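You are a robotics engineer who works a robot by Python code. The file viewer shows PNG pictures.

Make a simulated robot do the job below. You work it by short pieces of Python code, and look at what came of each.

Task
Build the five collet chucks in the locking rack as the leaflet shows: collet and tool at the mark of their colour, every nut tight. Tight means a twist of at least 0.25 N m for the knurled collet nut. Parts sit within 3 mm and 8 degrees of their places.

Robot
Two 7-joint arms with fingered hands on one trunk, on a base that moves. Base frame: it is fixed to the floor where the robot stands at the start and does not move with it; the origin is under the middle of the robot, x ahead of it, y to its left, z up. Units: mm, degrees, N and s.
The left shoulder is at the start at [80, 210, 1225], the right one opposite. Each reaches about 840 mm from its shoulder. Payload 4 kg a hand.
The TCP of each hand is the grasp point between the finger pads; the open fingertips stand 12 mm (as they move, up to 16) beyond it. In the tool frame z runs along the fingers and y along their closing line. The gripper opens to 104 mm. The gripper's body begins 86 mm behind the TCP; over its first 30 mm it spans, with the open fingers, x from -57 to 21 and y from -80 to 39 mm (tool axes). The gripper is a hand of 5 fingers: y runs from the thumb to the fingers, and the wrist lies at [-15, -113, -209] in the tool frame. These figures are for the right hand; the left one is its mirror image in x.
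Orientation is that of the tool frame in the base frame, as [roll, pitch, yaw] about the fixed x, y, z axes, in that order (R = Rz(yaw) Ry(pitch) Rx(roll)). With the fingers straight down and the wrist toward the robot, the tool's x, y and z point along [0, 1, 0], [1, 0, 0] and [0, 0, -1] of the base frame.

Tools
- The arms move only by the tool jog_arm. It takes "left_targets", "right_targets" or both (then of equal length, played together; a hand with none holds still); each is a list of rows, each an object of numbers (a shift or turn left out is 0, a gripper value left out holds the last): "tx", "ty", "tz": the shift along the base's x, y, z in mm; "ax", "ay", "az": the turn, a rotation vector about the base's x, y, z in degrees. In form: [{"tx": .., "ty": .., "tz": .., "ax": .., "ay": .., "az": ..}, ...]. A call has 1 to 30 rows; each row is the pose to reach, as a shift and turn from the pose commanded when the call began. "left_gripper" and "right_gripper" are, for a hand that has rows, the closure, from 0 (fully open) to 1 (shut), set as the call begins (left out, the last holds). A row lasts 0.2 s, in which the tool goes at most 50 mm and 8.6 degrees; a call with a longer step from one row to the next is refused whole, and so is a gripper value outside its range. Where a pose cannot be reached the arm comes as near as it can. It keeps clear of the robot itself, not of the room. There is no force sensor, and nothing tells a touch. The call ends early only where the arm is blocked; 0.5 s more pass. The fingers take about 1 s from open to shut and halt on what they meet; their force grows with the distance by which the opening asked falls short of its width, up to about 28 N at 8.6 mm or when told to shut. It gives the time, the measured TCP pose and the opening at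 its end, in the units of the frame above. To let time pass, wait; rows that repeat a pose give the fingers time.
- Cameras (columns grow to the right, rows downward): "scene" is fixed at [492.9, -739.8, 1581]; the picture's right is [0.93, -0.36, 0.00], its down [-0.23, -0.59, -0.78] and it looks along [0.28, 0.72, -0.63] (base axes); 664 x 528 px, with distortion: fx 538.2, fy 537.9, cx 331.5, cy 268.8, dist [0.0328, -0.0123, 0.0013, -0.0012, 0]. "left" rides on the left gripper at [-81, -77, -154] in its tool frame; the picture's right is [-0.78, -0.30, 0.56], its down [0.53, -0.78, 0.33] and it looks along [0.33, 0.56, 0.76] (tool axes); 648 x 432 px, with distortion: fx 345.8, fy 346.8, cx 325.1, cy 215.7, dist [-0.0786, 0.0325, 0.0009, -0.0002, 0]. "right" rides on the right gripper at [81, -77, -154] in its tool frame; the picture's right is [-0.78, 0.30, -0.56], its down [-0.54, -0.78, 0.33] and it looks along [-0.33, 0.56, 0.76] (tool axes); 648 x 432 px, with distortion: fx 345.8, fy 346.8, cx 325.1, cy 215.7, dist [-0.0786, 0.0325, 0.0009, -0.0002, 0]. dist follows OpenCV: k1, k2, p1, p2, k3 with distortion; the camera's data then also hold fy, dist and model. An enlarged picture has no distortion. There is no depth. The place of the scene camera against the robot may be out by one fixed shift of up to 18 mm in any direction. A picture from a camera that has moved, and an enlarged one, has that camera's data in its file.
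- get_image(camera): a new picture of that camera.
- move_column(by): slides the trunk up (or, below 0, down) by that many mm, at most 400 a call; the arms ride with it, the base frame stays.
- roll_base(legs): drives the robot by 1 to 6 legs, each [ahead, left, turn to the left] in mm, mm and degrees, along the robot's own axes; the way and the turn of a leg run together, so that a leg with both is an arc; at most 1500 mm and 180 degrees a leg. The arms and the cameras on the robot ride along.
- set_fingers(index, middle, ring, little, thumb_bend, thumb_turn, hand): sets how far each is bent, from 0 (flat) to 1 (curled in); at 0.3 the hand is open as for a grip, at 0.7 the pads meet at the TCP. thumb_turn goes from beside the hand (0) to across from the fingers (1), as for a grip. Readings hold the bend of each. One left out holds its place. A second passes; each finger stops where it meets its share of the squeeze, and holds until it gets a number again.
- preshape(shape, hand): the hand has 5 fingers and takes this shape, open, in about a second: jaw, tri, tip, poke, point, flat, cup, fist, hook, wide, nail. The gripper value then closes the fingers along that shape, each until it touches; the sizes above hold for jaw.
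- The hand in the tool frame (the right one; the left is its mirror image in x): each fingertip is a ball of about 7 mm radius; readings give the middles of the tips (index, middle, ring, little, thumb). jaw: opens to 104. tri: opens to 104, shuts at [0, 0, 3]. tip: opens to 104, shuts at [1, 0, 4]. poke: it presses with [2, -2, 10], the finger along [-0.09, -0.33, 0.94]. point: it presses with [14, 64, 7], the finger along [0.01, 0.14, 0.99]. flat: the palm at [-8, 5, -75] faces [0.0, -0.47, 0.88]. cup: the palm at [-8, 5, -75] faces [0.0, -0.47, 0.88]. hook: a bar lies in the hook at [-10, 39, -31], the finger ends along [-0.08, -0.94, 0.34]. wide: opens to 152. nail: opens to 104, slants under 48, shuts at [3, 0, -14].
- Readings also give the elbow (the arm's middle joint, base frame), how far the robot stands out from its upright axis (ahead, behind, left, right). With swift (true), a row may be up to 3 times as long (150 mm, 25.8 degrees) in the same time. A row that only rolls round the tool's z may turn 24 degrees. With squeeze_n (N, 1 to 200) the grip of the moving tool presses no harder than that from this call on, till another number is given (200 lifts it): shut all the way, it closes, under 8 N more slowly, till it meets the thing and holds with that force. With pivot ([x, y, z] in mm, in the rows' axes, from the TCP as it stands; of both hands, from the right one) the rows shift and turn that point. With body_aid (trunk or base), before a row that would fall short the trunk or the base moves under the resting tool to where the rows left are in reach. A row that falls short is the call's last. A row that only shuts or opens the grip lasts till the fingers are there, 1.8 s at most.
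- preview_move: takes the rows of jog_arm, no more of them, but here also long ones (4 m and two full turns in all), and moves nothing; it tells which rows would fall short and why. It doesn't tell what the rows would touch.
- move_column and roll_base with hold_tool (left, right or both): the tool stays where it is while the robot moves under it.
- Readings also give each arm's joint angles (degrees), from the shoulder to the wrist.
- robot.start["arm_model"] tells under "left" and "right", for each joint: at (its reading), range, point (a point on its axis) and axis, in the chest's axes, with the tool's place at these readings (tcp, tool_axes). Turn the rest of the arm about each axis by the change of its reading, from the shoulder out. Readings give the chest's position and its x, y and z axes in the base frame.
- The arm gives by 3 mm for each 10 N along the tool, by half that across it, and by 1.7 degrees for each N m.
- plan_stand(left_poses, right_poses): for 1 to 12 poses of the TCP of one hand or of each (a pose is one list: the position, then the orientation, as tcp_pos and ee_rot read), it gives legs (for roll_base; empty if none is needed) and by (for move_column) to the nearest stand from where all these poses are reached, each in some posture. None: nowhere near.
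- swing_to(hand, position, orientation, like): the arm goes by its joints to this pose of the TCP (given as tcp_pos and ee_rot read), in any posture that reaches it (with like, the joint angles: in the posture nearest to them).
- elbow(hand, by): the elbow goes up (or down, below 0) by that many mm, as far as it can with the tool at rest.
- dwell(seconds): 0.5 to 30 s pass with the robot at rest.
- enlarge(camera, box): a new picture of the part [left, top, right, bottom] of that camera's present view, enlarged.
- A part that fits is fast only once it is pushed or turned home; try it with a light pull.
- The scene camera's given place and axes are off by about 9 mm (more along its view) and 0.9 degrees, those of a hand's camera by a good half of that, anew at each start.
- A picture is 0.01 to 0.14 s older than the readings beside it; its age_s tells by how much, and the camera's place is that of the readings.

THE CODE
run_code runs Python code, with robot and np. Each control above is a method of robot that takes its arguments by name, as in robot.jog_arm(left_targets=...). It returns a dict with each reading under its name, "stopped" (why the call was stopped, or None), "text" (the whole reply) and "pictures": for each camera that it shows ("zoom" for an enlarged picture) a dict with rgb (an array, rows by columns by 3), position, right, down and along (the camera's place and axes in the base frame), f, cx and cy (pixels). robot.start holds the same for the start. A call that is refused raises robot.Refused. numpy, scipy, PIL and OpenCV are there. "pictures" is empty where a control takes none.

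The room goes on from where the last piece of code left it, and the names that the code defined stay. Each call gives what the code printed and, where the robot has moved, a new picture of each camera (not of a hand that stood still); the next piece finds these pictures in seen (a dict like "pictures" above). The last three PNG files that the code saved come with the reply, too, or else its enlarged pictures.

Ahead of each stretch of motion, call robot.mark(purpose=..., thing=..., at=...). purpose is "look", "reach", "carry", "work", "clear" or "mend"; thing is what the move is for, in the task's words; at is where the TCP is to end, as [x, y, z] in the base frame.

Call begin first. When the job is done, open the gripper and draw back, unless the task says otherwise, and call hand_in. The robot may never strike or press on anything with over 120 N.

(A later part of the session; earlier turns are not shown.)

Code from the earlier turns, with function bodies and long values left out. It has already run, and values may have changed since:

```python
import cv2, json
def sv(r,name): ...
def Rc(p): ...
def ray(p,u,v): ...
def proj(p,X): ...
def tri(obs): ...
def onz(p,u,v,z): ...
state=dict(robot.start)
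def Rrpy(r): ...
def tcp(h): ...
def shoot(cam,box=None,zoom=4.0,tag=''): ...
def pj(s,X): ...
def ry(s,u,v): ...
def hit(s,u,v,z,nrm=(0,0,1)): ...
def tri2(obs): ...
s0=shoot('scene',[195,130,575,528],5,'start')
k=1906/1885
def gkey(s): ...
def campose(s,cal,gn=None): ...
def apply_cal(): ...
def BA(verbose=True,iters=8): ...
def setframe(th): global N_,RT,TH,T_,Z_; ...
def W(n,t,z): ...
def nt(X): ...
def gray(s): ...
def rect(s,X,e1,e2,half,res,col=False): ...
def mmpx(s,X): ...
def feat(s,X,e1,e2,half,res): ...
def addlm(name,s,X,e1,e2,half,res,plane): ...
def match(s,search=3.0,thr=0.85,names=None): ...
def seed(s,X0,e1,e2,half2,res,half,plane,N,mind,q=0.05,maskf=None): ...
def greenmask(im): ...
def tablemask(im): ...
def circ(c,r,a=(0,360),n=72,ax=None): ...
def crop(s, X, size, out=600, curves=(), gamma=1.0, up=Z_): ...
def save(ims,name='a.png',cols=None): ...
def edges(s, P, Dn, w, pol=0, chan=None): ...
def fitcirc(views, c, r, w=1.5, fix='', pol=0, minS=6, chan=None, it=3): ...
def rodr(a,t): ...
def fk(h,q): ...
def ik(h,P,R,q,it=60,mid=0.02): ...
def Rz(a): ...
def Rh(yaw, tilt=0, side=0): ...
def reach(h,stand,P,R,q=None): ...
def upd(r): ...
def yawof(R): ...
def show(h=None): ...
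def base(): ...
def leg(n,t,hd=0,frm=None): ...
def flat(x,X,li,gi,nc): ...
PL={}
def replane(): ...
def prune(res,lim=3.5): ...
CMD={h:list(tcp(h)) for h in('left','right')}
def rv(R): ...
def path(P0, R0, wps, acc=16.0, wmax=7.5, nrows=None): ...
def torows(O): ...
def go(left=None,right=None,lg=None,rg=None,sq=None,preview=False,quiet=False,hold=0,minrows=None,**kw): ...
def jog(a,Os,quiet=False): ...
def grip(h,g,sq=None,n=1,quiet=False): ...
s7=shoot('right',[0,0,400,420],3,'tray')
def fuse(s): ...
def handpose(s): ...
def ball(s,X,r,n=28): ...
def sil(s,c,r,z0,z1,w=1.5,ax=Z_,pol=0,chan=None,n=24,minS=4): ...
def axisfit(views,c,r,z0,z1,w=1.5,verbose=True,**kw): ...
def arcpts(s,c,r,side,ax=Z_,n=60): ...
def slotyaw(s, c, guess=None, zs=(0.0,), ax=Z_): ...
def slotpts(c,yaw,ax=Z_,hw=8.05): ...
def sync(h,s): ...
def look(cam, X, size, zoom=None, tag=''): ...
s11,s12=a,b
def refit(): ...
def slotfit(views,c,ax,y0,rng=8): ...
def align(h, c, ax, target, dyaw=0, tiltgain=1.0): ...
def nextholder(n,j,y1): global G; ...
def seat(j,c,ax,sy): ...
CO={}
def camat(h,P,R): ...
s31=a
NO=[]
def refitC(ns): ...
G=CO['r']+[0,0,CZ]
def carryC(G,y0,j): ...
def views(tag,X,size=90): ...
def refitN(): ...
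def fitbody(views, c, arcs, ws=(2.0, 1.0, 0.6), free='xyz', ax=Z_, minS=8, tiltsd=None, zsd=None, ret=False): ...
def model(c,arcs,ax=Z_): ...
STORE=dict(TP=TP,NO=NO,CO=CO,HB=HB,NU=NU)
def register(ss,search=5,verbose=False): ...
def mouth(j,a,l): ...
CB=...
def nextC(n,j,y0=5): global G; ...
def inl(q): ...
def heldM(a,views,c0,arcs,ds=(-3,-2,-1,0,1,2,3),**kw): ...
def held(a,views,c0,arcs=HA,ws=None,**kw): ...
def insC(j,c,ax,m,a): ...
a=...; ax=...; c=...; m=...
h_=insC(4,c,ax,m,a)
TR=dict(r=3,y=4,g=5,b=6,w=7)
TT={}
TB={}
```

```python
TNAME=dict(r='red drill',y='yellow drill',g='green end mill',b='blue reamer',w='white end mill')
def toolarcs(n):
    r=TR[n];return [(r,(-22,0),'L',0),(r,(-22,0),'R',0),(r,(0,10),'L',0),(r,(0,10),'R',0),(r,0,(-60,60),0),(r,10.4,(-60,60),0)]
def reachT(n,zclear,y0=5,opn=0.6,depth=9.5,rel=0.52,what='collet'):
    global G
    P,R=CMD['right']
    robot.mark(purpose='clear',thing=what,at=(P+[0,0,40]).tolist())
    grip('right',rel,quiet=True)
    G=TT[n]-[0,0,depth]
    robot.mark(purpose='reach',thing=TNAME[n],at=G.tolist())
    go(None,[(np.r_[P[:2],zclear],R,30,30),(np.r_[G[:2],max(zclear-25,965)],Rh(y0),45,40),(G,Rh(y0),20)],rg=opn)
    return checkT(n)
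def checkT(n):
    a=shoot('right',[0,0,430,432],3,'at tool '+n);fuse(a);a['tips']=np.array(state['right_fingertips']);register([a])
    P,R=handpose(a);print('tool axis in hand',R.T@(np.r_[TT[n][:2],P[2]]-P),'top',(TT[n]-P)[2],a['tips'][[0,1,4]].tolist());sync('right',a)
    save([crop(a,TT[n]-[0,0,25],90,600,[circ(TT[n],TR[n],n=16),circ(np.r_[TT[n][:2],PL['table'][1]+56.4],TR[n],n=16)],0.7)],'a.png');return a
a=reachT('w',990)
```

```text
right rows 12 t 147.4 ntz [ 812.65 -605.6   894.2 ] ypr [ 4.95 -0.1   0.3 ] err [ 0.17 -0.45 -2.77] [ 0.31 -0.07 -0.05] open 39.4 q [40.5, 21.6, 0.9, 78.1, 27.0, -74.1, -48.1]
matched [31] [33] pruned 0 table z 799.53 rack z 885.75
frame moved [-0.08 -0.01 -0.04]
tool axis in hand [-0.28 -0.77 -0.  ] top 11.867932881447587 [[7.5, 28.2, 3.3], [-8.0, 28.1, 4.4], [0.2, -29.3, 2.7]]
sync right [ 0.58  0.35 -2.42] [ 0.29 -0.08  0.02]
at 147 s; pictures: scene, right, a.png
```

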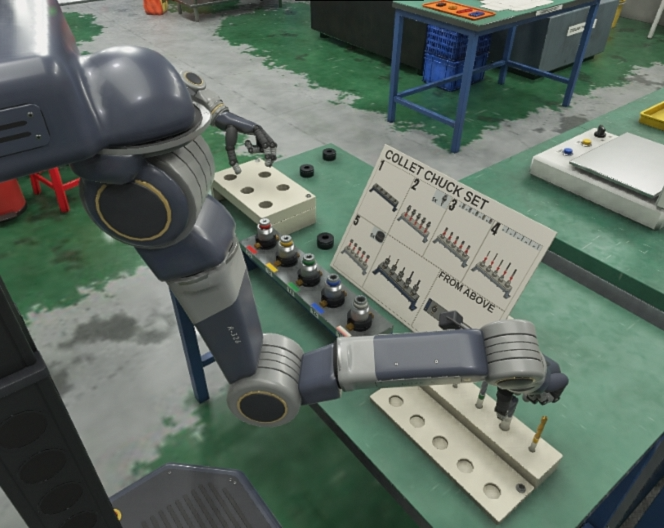

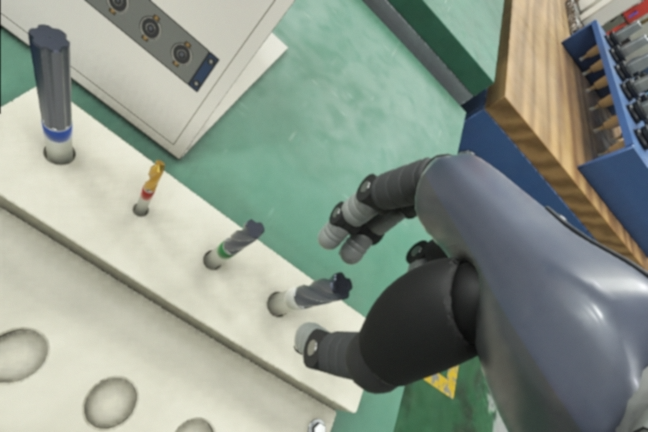

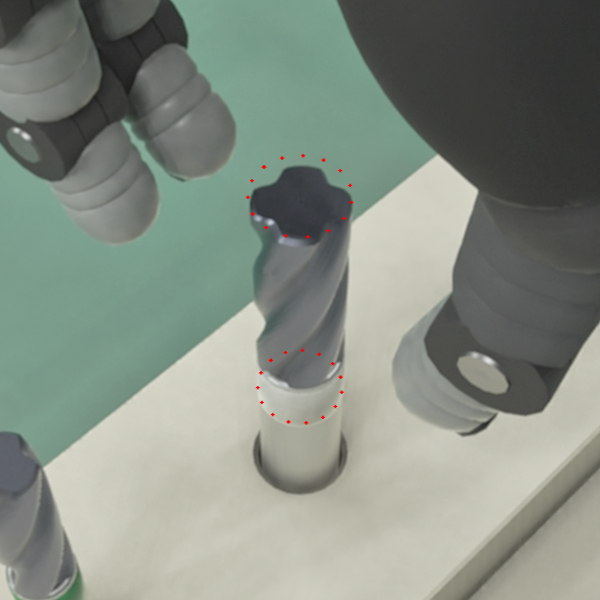

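```python
sS2=shoot('scene',[245,205,385,335],6,'collets in');sL2=shoot('left',[400,0,648,230],5,'collets in');fuse(sL2);register([sL2])
CT=[None]*5;STORE['CT']=CT;COL='rygbw'
def ctarcs(n): return [(10.4,0,'all',0),(11.6,-4.6,(-60,60),0),(TR[n]+1.3,0,(-60,60),1)]
for j in range(5):
    os_=[fitbody([sS2,sL2],NO[j]+[0,0,12+d],ctarcs(COL[j]),ws=(1.2,.8,.5),minS=6) for d in(-.6,0,.6)];c,_,q=max(os_,key=lambda o:inl(o[2]));CT[j]=c;print(j,nt(c-NO[j]),q)
save([crop(s,CT[j]-[0,0,5],40,380,model(CT[j],ctarcs(COL[j])),0.7) for s in (sS2,sL2) for j in range(5)],'a.png',5)
def carryT(n,j,yaw,y0=5,sq=12,gap=10):
    P,R=CMD['right'];grip('right',1.0,sq)
    hb=P[2]-(PL['table'][1]+6)   # tool's foot lies about this far under the TCP
    A=CT[j]+[0,0,hb+gap];zc=max(A[2]+12,1045);g=nt(P);an=nt(A)
    robot.mark(purpose='carry',thing=TNAME[n]+' to T%d'%(j+1),at=(CT[j]+[0,0,hb-38]).tolist())
    go(None,[(P+[0,0,32],R,20,0),(W(g[0],g[1],zc+10),Rh(y0),45,70),(W(805,an[1]-45,zc+10),Rh(yaw*0.8),45,45),(W(an[0],an[1],zc+6),Rh(yaw),30,12),(A,Rh(yaw),18)])
    a,l=views('tool over T%d'%(j+1),A);b=look('scene',CT[j]+[0,0,30],100);P,R=handpose(a)
    return a,l,b,P+R@[0,-0.5,hb-50.4]
a,l,b,c0=carryT('w',4,12)
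save([crop(s,c0-[0,0,20],130,650,[circ(c0,7,n=16),circ(c0-[0,0,50.4],7,n=16)],0.7) for s in (a,l,b)],'b.png')
```

```text
matched [97] [95] pruned 0 table z 799.54 rack z 885.76
frame moved [ 0.01 -0.04  0.01]
0 [ 0.18  0.1  12.18] {(57, 0): (60, 0.01, 0.03), (57, 1): (60, -0.01, 0.0), (57, 2): (60, -0.01, 0.01), (58, 0): (60, -0.0, 0.04), (58, 1): (60, 0.01, 0.04), (58, 2): (60, -0.05, 0.04)}
1 [ 0.26 -0.07 12.18] {(57, 0): (59, 0.01, 0.04), (57, 1): (60, -0.01, 0.0), (57, 2): (60, -0.01, 0.05), (58, 0): (60, 0.0, 0.05), (58, 1): (60, -0.05, 0.04), (58, 2): (60, -0.0, 0.05)}
2 [ 0.5   0.09 12.14] {(57, 0): (59, -0.0, 0.05), (57, 1): (60, 0.0, 0.0), (57, 2): (60, -0.05, 0.03), (58, 0): (52, -0.0, 0.06), (58, 1): (60, 0.05, 0.05), (58, 2): (60, -0.04, 0.05)}
3 [-0.36 -0.38 12.13] {(57, 0): (60, -0.01, 0.05), (57, 1): (60, -0.0, 0.01), (57, 2): (60, -0.05, 0.04), (58, 0): (54, 0.0, 0.07), (58, 1): (60, 0.04, 0.05), (58, 2): (60, -0.05, 0.04)}
4 [ 0.16  0.01 12.14] {(57, 0): (59, -0.0, 0.05), (57, 1): (60, -0.0, 0.0), (57, 2): (60, -0.05, 0.05), (58, 0): (58, -0.0, 0.06), (58, 1): (60, -0.04, 0.05), (58, 2): (60, 0.0, 0.05)}
right rows 1 t 149.5 ntz [ 812.72 -605.72  893.7 ] ypr [ 4.95 -0.1   0.3 ] err [-0.34 -0.93 -0.85] [ 0.02  0.   -0.07] open 4.6 q [40.5, 21.6, 1.0, 78.0, 27.0, -74.0, -48.1]
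  tips [[10.3, 7.5, 3.7], [-7.3, 8.9, 3.9], [-25.4, -6.8, -60.9], [-36.2, -7.6, -67.0], [0.3, -11.3, 2.6]] [0.7, 0.69, 0.99, 1.0, 0.67, 1.0]
right rows 14 t 153.0 ntz [ 747.2  -318.55 1043.8 ] ypr [12.05  0.2   0.  ] err [0.41 0.15 1.13] [-0.04  0.2   0.05] open 2.8 q [10.8, 11.0, -16.8, 126.0, 6.5, -99.6, -2.1]
matched [69, 95] [70, 94] pruned 2 table z 799.54 rack z 885.77
frame moved [ 0.01 -0.06  0.01]
at 153 s; pictures: scene, right, a.png, b.png
```

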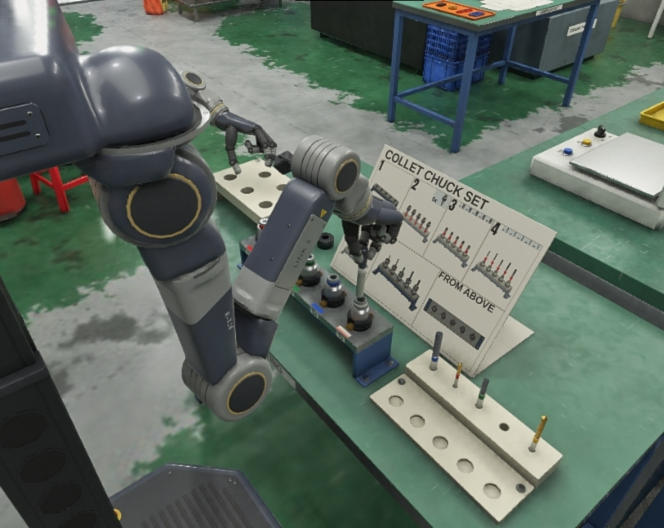

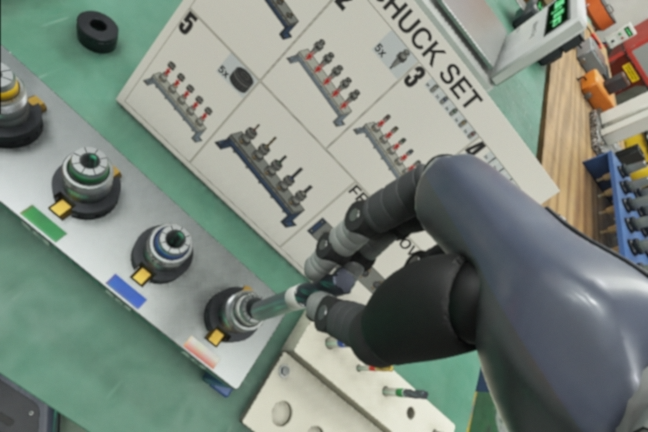

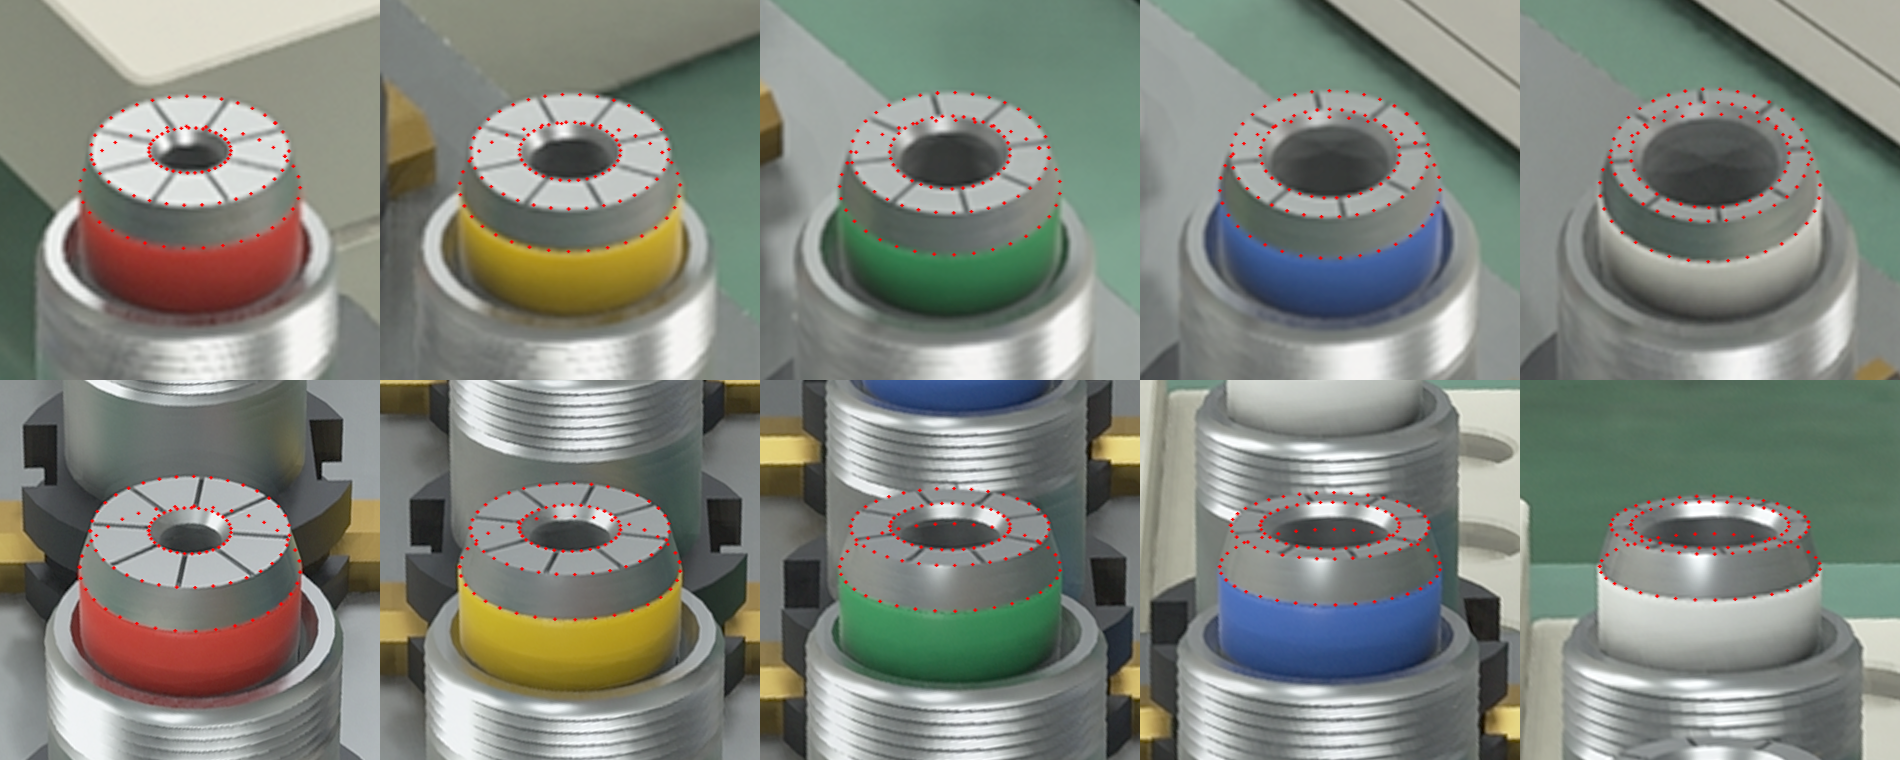

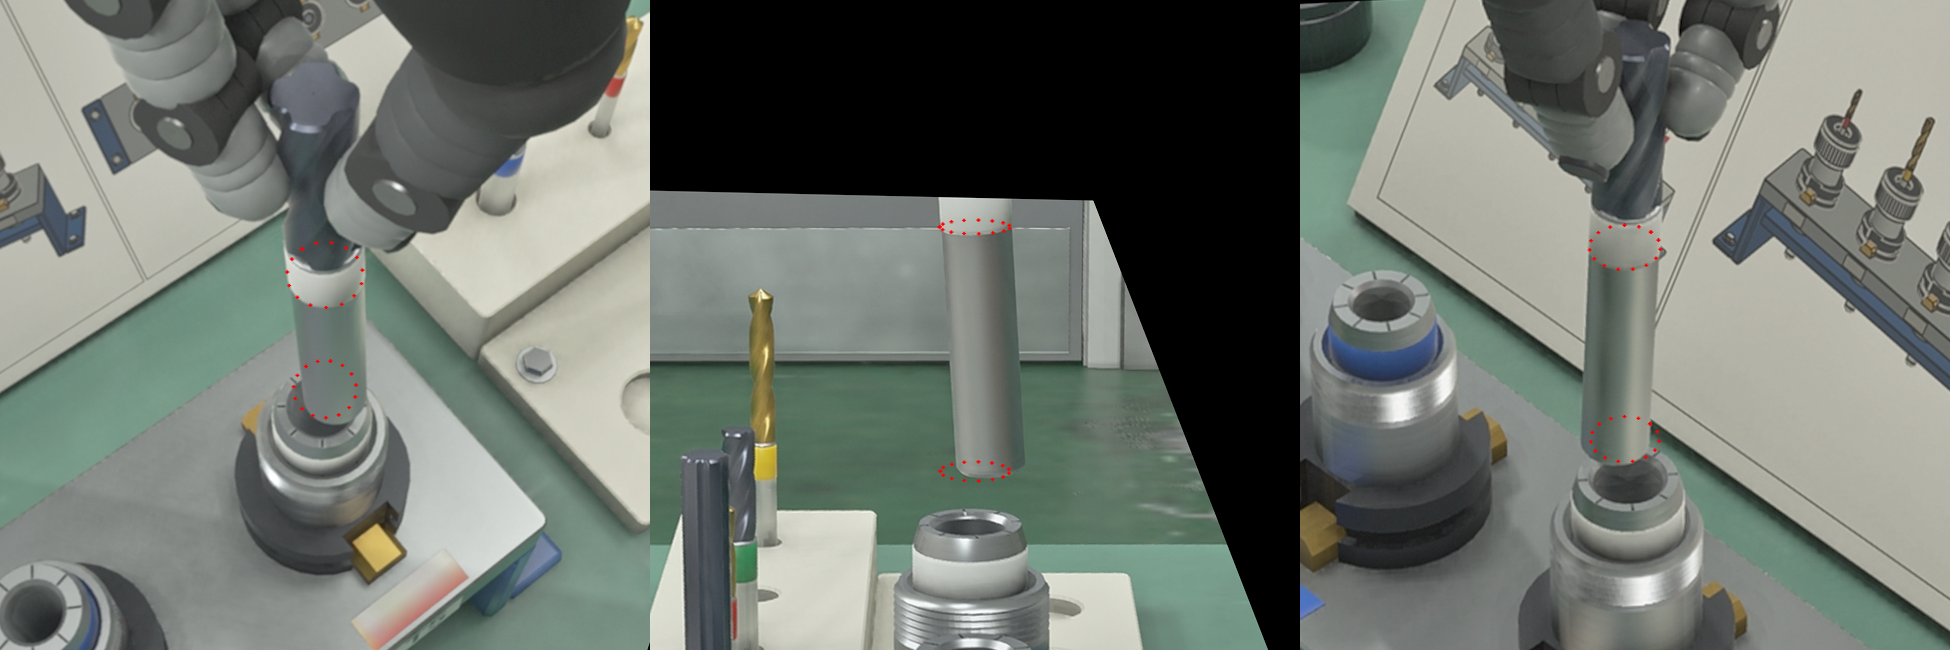

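```python
def tarcs(n):
    r=TR[n];return [(r,(-46,-24),'L',0),(r,(-46,-24),'R',0),(r,(-24,9),'L',0),(r,(-24,9),'R',0),(r,0,(-60,60),0),(r,10.4,(-50,50),0)]
def fitT(n,a,vs,c0):
    arcs=tarcs(n);best=None;r=TR[n]
    # coarse: score straight edges over a grid of foot and band positions, view by view
    cons=[]
    for s in vs:
        s=s[0] if isinstance(s,tuple) else s
        e=np.cross(c0-s['p'],Z_);e/=np.linalg.norm(e);zz=np.linspace(-46,8,55);ss=np.arange(-14,14.01,0.1)
        uv=pj(s,c0+zz[:,None,None]*Z_+ss[None,:,None]*e).astype(np.float32);v=cv2.remap(s['img'],uv[...,0],uv[...,1],cv2.INTER_CUBIC).astype(np.float32)
        from scipy.ndimage import gaussian_filter1d as gf
        g=np.minimum(np.linalg.norm(gf(v,2,axis=1,order=1),axis=2),5);bs=(-1,)
        for o0 in np.arange(-3,3.01,0.1):
            for o1 in np.arange(-6.5,6.51,0.1):
                o=o0+(o1-o0)*(-zz/46);i=np.arange(len(zz));sc=sum(np.sqrt(g[i,np.clip(np.round((o+sg*r+14)/0.1).astype(int),0,len(ss)-1)]).mean() for sg in(-1,1))
                if sc>bs[0]: bs=(sc,o0,o1)
        cons.append((e[:2],bs[1],bs[2]))
    A=np.array([c[0] for c in cons]);d0,d1=[np.linalg.lstsq(A,np.array([c[i] for c in cons]),rcond=None)[0] for i in(1,2)]
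    print('coarse',[(round(c[1],1),round(c[2],1)) for c in cons],A@d0,A@d1)
    c=c0+np.r_[d0,0];ax=np.r_[d0-d1,46];ax/=np.linalg.norm(ax)
    os_=[fitbody(vs,c+ax*d,arcs,free='xyzab',ax=ax,minS=5,ws=(0.8,0.6,0.5)) for d in(-3,-2,-1,0,1,2,3)];c,ax,q=max(os_,key=lambda o:inl(o[2]));P,R=handpose(a)
    print('tool',nt(c),'tilt',np.degrees(nt(ax)[:2]),'in hand',R.T@(c-P),np.degrees(R.T@ax)[:2],[round(inl(o[2])) for o in os_],q);return c,ax
def ctop(j,vs):
    n=COL[j];arcs=[(10.4,0,(-100,100),0),(11.6,-4.6,(-60,60),0),(TR[n]+1.3,0,(-50,50),1)]
    m,_,q=fitbody(vs,CT[j],arcs,ws=(1.0,0.6,0.5),free='xy',minS=5);print('collet top',nt(m-CT[j]),q);return m
def showT(n,c,ax,m,vs,name='b.png'):
    r=TR[n];save([crop(s,c-[0,0,28],95,620,model(c,[(r,0),(r,10.4),(r,-25),(r,-49),(r-1,-50)],ax)+model(m,[(10.4,0),(r+1.3,0)]),0.7) for s in vs],name)
c,ax=fitT('w',a,[a,l,b],c0);m=ctop(4,[a,l,b]);showT('w',c,ax,m,[a,l,b]);print('foot',nt(c-ax*50-m))
```

```text
coarse [(np.float64(0.3), np.float64(2.0)), (np.float64(0.4), np.float64(2.9)), (np.float64(-0.2), np.float64(-1.7))] [ 0.31  0.38 -0.21] [ 2.06  2.81 -1.77]
tool [ 745.53 -319.09 1004.67] tilt [3.32 0.16] in hand [-0.14 -0.87 38.95] [-0.53  3.03] [343, 313, 496, 476, 448, 371, 349] {(59, 0): (30, -0.07, 0.02), (59, 1): (30, -0.06, 0.0), (59, 2): (30, -0.07, 0.03), (59, 3): (30, 0.04, 0.1), (59, 4): (60, -0.06, 0.04), (59, 5): (60, -0.26, 0.04), (60, 0): (29, -0.04, 0.0), (60, 1): (30, -0.05, 0.02), (60, 2): (23, -0.01, 0.05), (60, 3): (26, 0.01, 0.01), (60, 4): (60, 0.01, 0.04), (61, 0): (29, -0.02, 0.04), (61, 1): (30, -0.04, 0.04), (61, 2): (29, 0.01, 0.04), (61, 3): (30, -0.07, 0.04), (61, 4): (53, -0.09, 0.04), (61, 5): (60, 0.08, 0.05)}
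collet top [ 0.05 -0.08  0.  ] {(59, 0): (60, 0.05, 0.05), (59, 1): (60, -0.09, 0.05), (59, 2): (59, -0.1, 0.05), (60, 0): (59, 0.05, 0.1), (60, 1): (60, 0.05, 0.05), (60, 2): (60, 0.05, 0.05), (61, 0): (60, 0.1, 0.05), (61, 1): (60, 0.05, 0.0), (61, 2): (60, 0.01, 0.05)}
foot [-4.21 -0.39 11.08]
at 153 s; pictures: b.png
```

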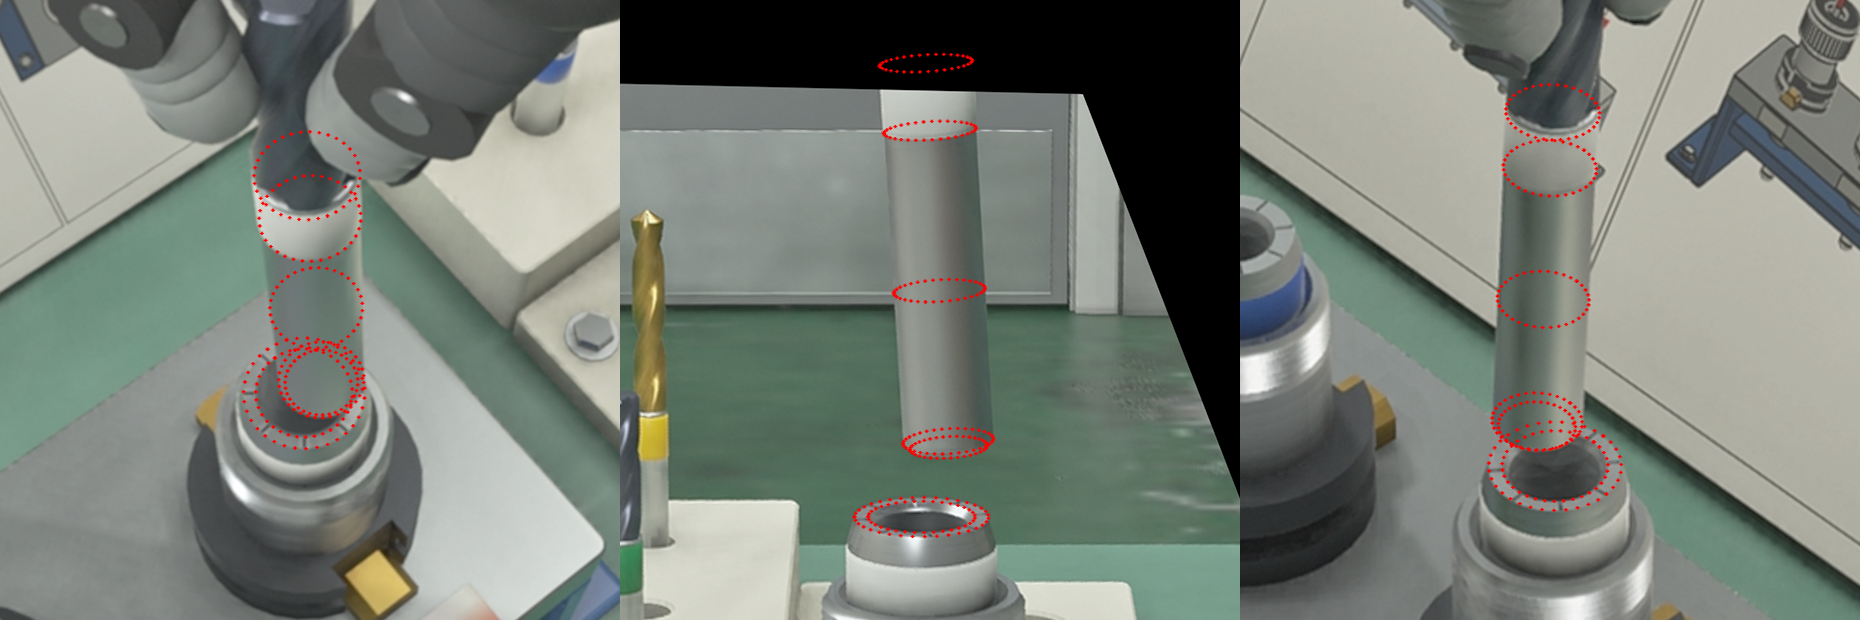

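```python
def lineT(n,j,a,c,ax,m,gap=3):
    sync('right',a);P1,R1=align('right',c-ax*50,ax,m+[0,0,gap])
    go(None,[(P1,R1,6)],minrows=3)
    a,l=views('tool lined T%d'%(j+1),m);b=look('scene',m+[0,0,25],90);vs=[a,l]+([b] if j>=3 else [])
    P,R=handpose(a);print('hand vs cmd',nt(P-CMD['right'][0]))
    c,ax=fitT(n,a,vs,m+[0,0,50+gap]);m=ctop(j,vs);showT(n,c,ax,m,[a,l,b]);print('foot',nt(c-ax*50-m));return a,c,ax,m
a,c,ax,m=lineT('w',4,a,c,ax,m)
```

```text
sync right [-0.27 -0.04  0.96] [-0.04  0.24  0.12]
right rows 4 t 154.0 ntz [ 746.1 -317.7 1034.9] ypr [12.09 -3.1  -0.8 ] err [ 0.52  0.9  -0.72] [-0.25 -0.13 -0.05] open 2.8 q [11.0, 5.8, -17.1, 127.6, 4.6, -92.8, -4.0]
matched [68, 95] [68, 95] pruned 3 table z 799.56 rack z 885.78
frame moved [ 0.01 -0.03  0.01]
hand vs cmd [0.14 0.22 0.36]
coarse [(np.float64(0.0), np.float64(0.2)), (np.float64(-0.1), np.float64(-0.2)), (np.float64(-0.1), np.float64(0.2))] [-0.06 -0.02 -0.03] [ 0.15 -0.12  0.27]
tool [ 747.05 -318.71  997.3 ] tilt [0.21 0.51] in hand [-0.01 -0.84 38.68] [-0.41  3.39] [289, 298, 292, 465, 431, 436, 376] {(62, 0): (30, -0.13, 0.03), (62, 1): (30, -0.06, 0.03), (62, 2): (29, -0.18, 0.07), (62, 3): (29, 0.17, 0.08), (62, 4): (60, -0.02, 0.06), (62, 5): (60, -0.26, 0.03), (63, 0): (30, 0.0, 0.01), (63, 1): (30, -0.1, 0.01), (63, 2): (23, -0.02, 0.07), (63, 3): (30, 0.03, 0.05), (63, 4): (60, 0.03, 0.07), (63, 5): (14, -0.09, 0.12), (64, 0): (30, -0.0, 0.0), (64, 1): (30, -0.1, 0.0), (64, 2): (30, 0.01, 0.0), (64, 3): (28, -0.08, 0.03), (64, 4): (47, -0.11, 0.01), (64, 5): (60, 0.02, 0.05)}
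collet top [ 0.05 -0.06  0.  ] {(62, 0): (51, 0.05, 0.05), (62, 1): (60, -0.1, 0.05), (62, 2): (59, -0.1, 0.0), (63, 0): (55, 0.05, 0.05), (63, 1): (60, 0.05, 0.05), (63, 2): (59, 0.05, 0.05), (64, 0): (50, 0.1, 0.05), (64, 1): (60, 0.05, 0.05), (64, 2): (60, 0.05, 0.0)}
foot [ 0.01 -0.31  3.63]
at 154 s; pictures: scene, right, b.png
```

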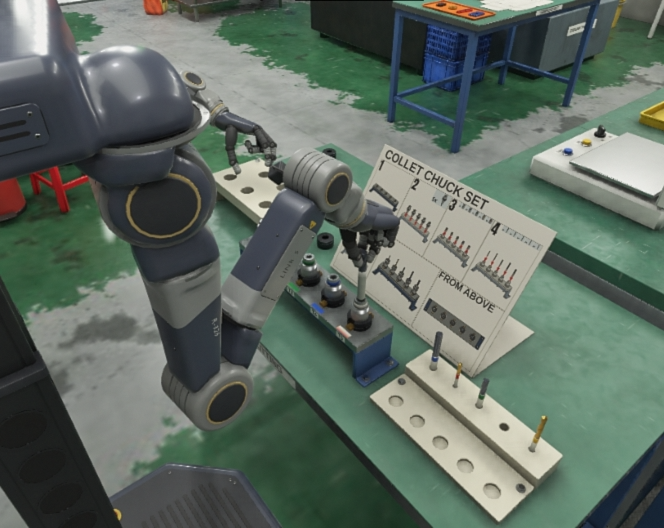

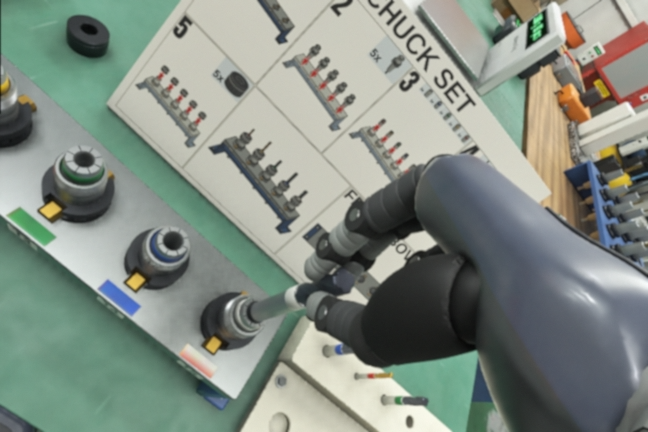

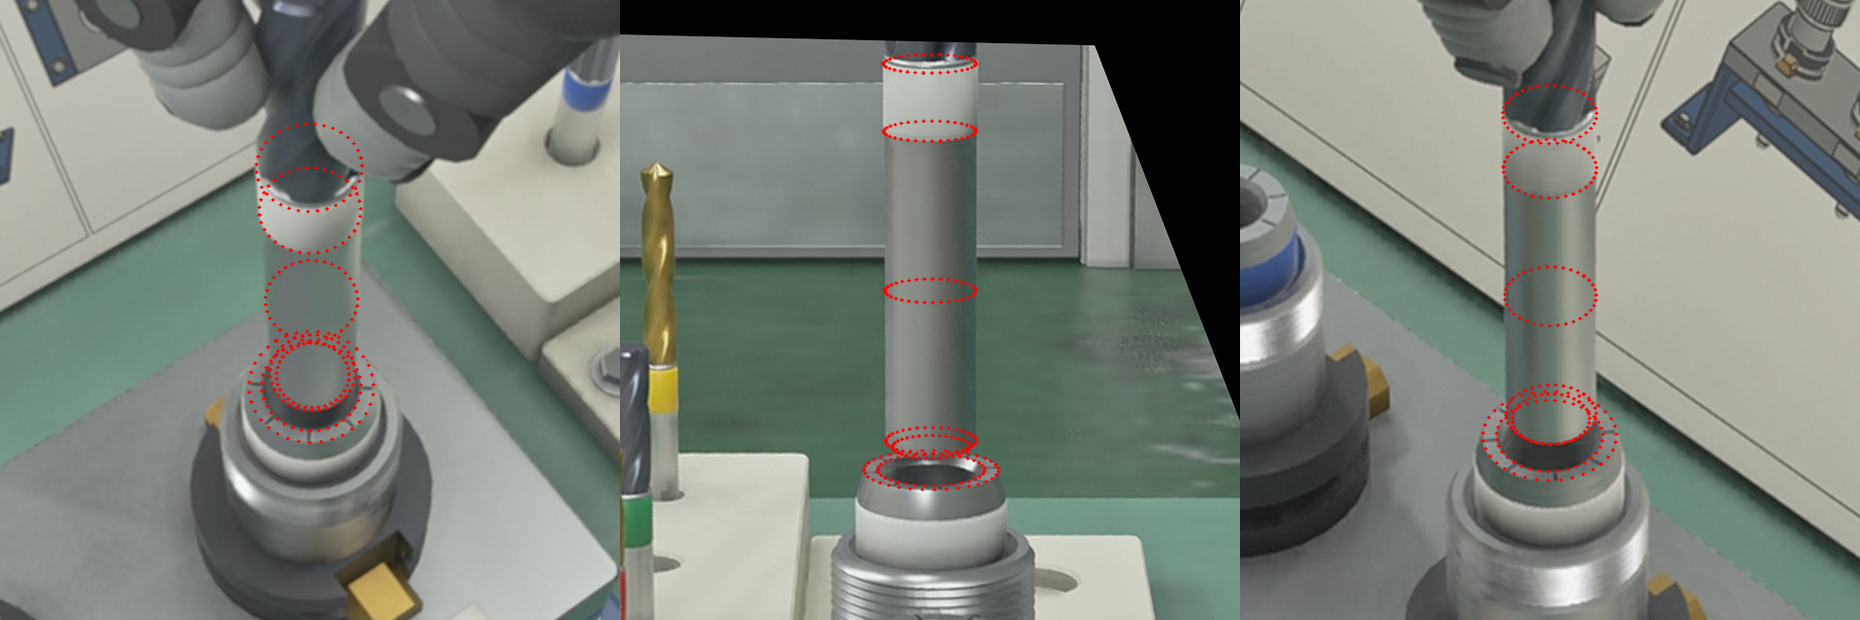

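```python
def insT(n,j,a,c,ax,m,depth=39.5):
    sync('right',a);P1,R1=align('right',c-ax*50,ax,m);gap=(c-ax*50-m)[2]
    w=[(P1+[0,0,3],R1,5,1)] if gap>6 else []
    go(None,w+[(P1-[0,0,4],R1,3.5,1),(P1-[0,0,depth],R1,9)])
    a,l=views('tool in T%d'%(j+1),m);b=look('scene',m+[0,0,25],90);vs=[a,l]+([b] if j>=3 else []);P,R=handpose(a);print('hand vs cmd',nt(P-CMD['right'][0]))
    r=TR[n];arcs=[(r,(-8,9),'L',0),(r,(-8,9),'R',0),(r,0,(-60,60),0),(r,10.4,(-50,50),0)]
    os_=[fitbody(vs,m+[0,0,50-depth+d],arcs,free='xyz',minS=5,ws=(1,0.6,0.5)) for d in np.arange(-2,12,1.)];c,ax,q=max(os_,key=lambda o:inl(o[2]));print('band above collet',nt(c-m),q)
    save([crop(s,m+[0,0,20],95,500,model(c,[(r,0),(r,10.4)]),0.7) for s in (a,l,b)],'c.png');return (c-m)[2]
h_=insT('w',4,a,c,ax,m)
```

```text
sync right [0.14 0.22 0.36] [-0.32 -0.12  0.  ]
right rows 7 t 155.9 ntz [ 745.97 -318.81  992.2 ] ypr [12.08 -3.8  -0.4 ] err [ 0.6   0.05 -0.64] [ 0.1  -0.39 -0.05] open 2.7 q [11.9, -2.8, -16.0, 123.9, 4.5, -80.6, -7.6]
matched [63, 95] [63, 94] pruned 2 table z 799.54 rack z 885.76
frame moved [-0.03 -0.04 -0.02]
hand vs cmd [-0.14 -0.32 -0.43]
band above collet [-0.03 -0.3  10.6 ] {(65, 0): (30, 0.11, 0.02), (65, 1): (30, 0.16, 0.12), (65, 2): (57, 0.25, 0.05), (65, 3): (60, -0.05, 0.05), (66, 0): (30, 0.1, 0.05), (66, 1): (30, 0.2, 0.05), (66, 2): (42, -0.13, 0.05), (66, 3): (60, 0.07, 0.06), (67, 0): (30, 0.07, 0.17), (67, 1): (30, 0.03, 0.07), (67, 2): (39, 0.21, 0.04), (67, 3): (60, 0.01, 0.05)}
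at 156 s; pictures: scene, right, c.png
```

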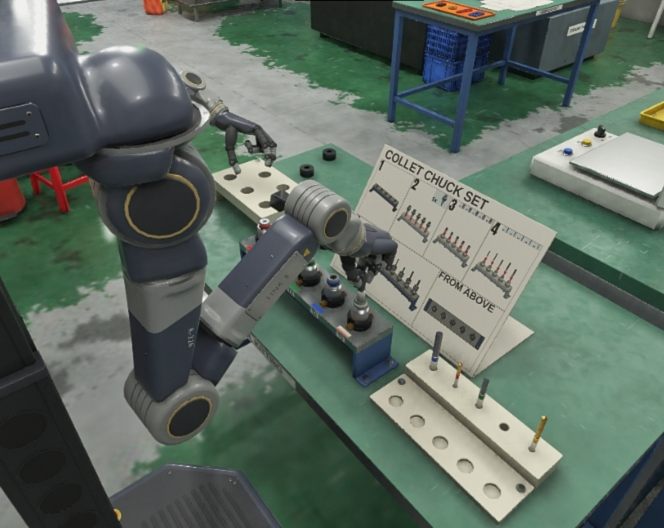

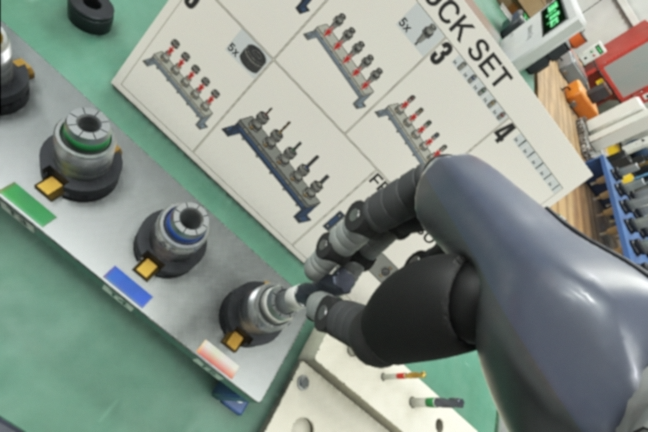

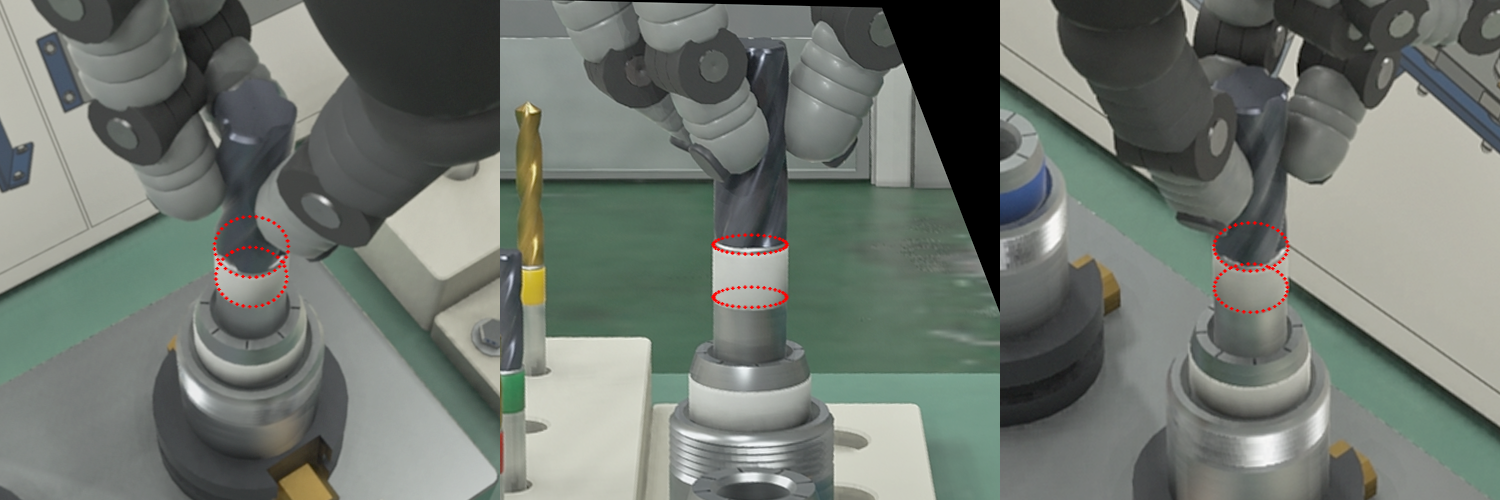

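```python
a=reachT('b',1040,rel=0.6,what='white end mill',depth=10.5)
def bandh(j,vs,g=10):
    n=COL[j];r=TR[n];arcs=[(r,(-6,9),'L',0),(r,(-6,9),'R',0),(r,0,(-60,60),0),(r,10.4,(-50,50),0)]
    os_=[fitbody(vs,CT[j]+[0,0,g+d],arcs,free='xyz',minS=5,ws=(1,0.6,0.5)) for d in np.arange(-5,6,1.)];c,ax,q=max(os_,key=lambda o:inl(o[2]));print('T%d band above collet'%(j+1),nt(c-CT[j]),round(inl(q)));return c
b=look('scene',CT[4]+[0,0,25],90);l=shoot('left',[400,0,648,230],5,'check');fuse(l);register([l]);c=bandh(4,[b,l]);save([crop(s,CT[4]+[0,0,20],95,500,model(c,[(7,0),(7,10.4)]),0.7) for s in (l,b)],'c.png')
```

```text
right rows 10 t 160.1 ntz [ 810.41 -449.95  909.8 ] ypr [ 4.85 -0.3   0.3 ] err [-1.82 -0.98 -1.35] [ 0.32 -0.27 -0.15] open 39.2 q [26.1, 7.6, -7.9, 98.2, 15.8, -71.3, -23.2]
matched [26] [26] pruned 0 table z 799.53 rack z 885.75
frame moved [-0.02  0.01 -0.01]
tool axis in hand [0.12 0.99 0.  ] top 11.33565334158584 [[9.2, 27.1, 4.9], [-9.4, 27.8, 3.6], [-0.2, -28.7, 3.0]]
sync right [-1.   -0.18 -0.85] [ 0.34 -0.2  -0.14]
matched [95] [95] pruned 0 table z 799.52 rack z 885.74
frame moved [-0.01 -0.04 -0.01]
T5 band above collet [ 0.52 16.84 15.67] 123
at 160 s; pictures: scene, right, a.png, c.png
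```

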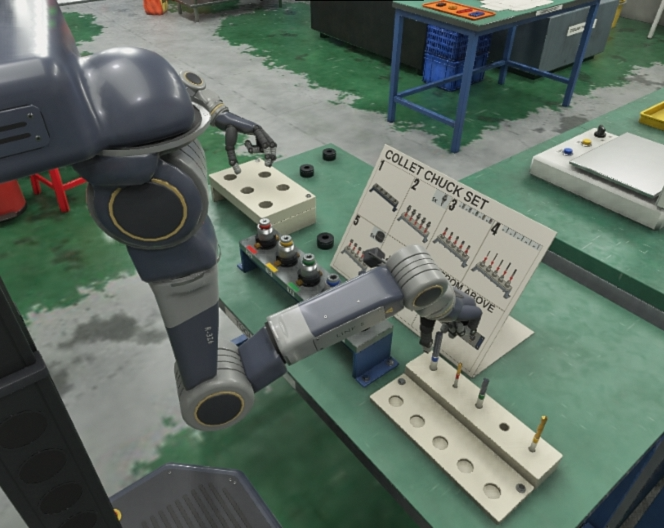

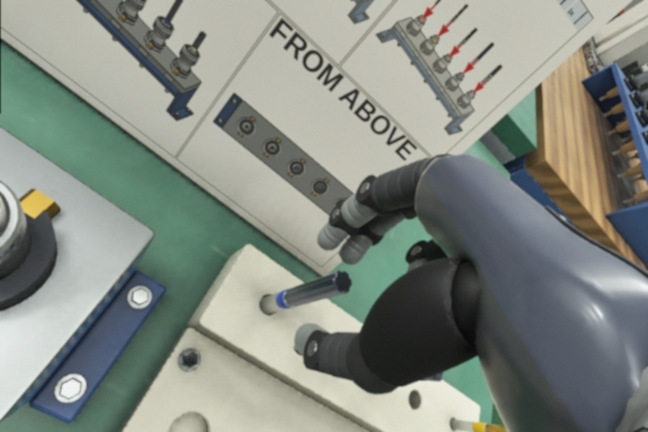

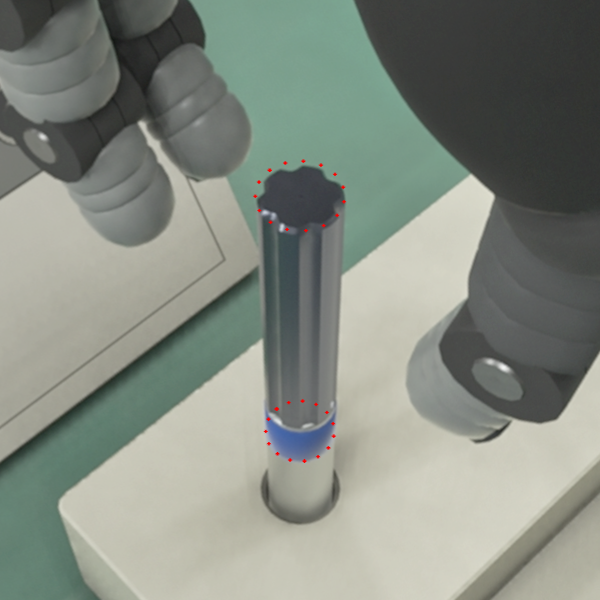

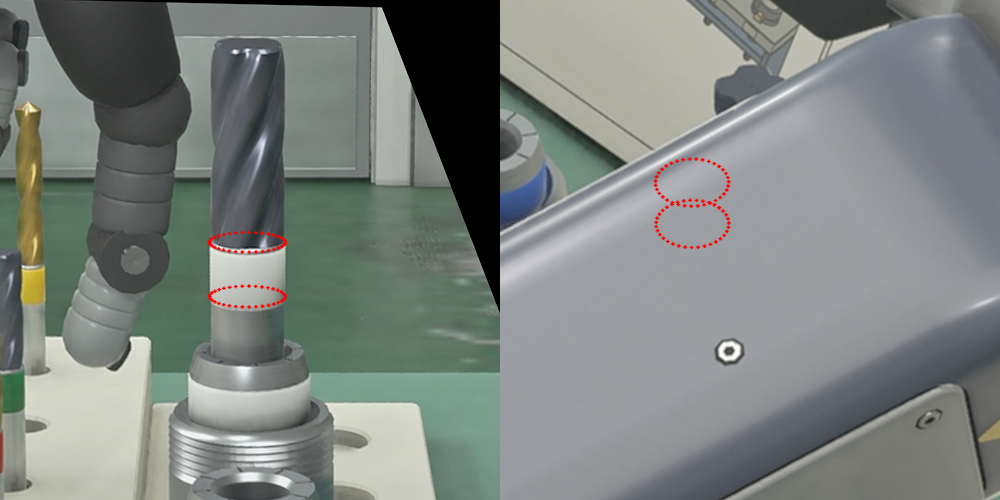

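```python
def sceneok(j): return j>=3
a,l,b,c0=carryT('b',3,16)
vs=[a,l];c,ax=fitT('b',a,vs,c0);m=ctop(3,vs);showT('b',c,ax,m,[a,l,b]);print('foot',nt(c-ax*50-m))
```

```text
right rows 1 t 161.8 ntz [ 810.32 -449.92  909.8 ] ypr [ 4.85 -0.3   0.3 ] err [-0.91 -0.77 -0.5 ] [-0.01 -0.08 -0.01] open 2.2 q [26.1, 7.6, -7.9, 98.2, 15.8, -71.3, -23.2]
  tips [[9.7, 2.5, 3.8], [-9.1, 8.1, 3.8], [-24.7, -7.7, -57.3], [-37.4, -7.6, -64.0], [-0.2, -11.7, 3.2]] [0.71, 0.69, 0.97, 0.98, 0.67, 1.0]
right rows 12 t 164.7 ntz [ 748.42 -239.87 1060.7 ] ypr [15.65 -0.1   0.1 ] err [1.96 1.17 2.29] [ 0.12 -0.07 -0.35] open 0.0 q [-0.4, 18.2, -23.8, 123.0, 1.4, -102.8, 10.5]
matched [58, 96] [58, 96] pruned 0 table z 799.58 rack z 885.81
frame moved [ 0.03 -0.06  0.06]
coarse [(np.float64(-0.5), np.float64(-1.6)), (np.float64(-0.1), np.float64(1.6))] [-0.5 -0.1] [-1.6  1.6]
tool [ 747.39 -239.73 1004.79] tilt [ 2.31 -3.32] in hand [ 0.62 -0.16 54.44] [-3.84  1.44] [193, 248, 298, 298, 266, 247, 198] {(71, 0): (30, -0.05, 0.0), (71, 1): (29, -0.06, 0.0), (71, 2): (30, -0.06, 0.05), (71, 3): (30, -0.06, 0.0), (71, 4): (60, 0.1, 0.1), (71, 5): (60, -0.08, 0.03), (72, 0): (26, -0.04, 0.05), (72, 1): (30, -0.06, 0.05), (72, 2): (30, -0.1, 0.02), (72, 3): (29, -0.01, 0.05), (72, 4): (7, 0.14, 0.15), (72, 5): (59, 0.03, 0.17)}
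collet top [0.05 0.02 0.  ] {(71, 0): (57, 0.09, 0.05), (71, 1): (60, -0.05, 0.04), (71, 2): (60, -0.1, 0.04), (72, 0): (56, 0.03, 0.07), (72, 1): (60, 0.1, 0.05), (72, 2): (60, 0.05, 0.05)}
foot [-1.16  4.24 11.22]
at 165 s; pictures: scene, right, b.png
```

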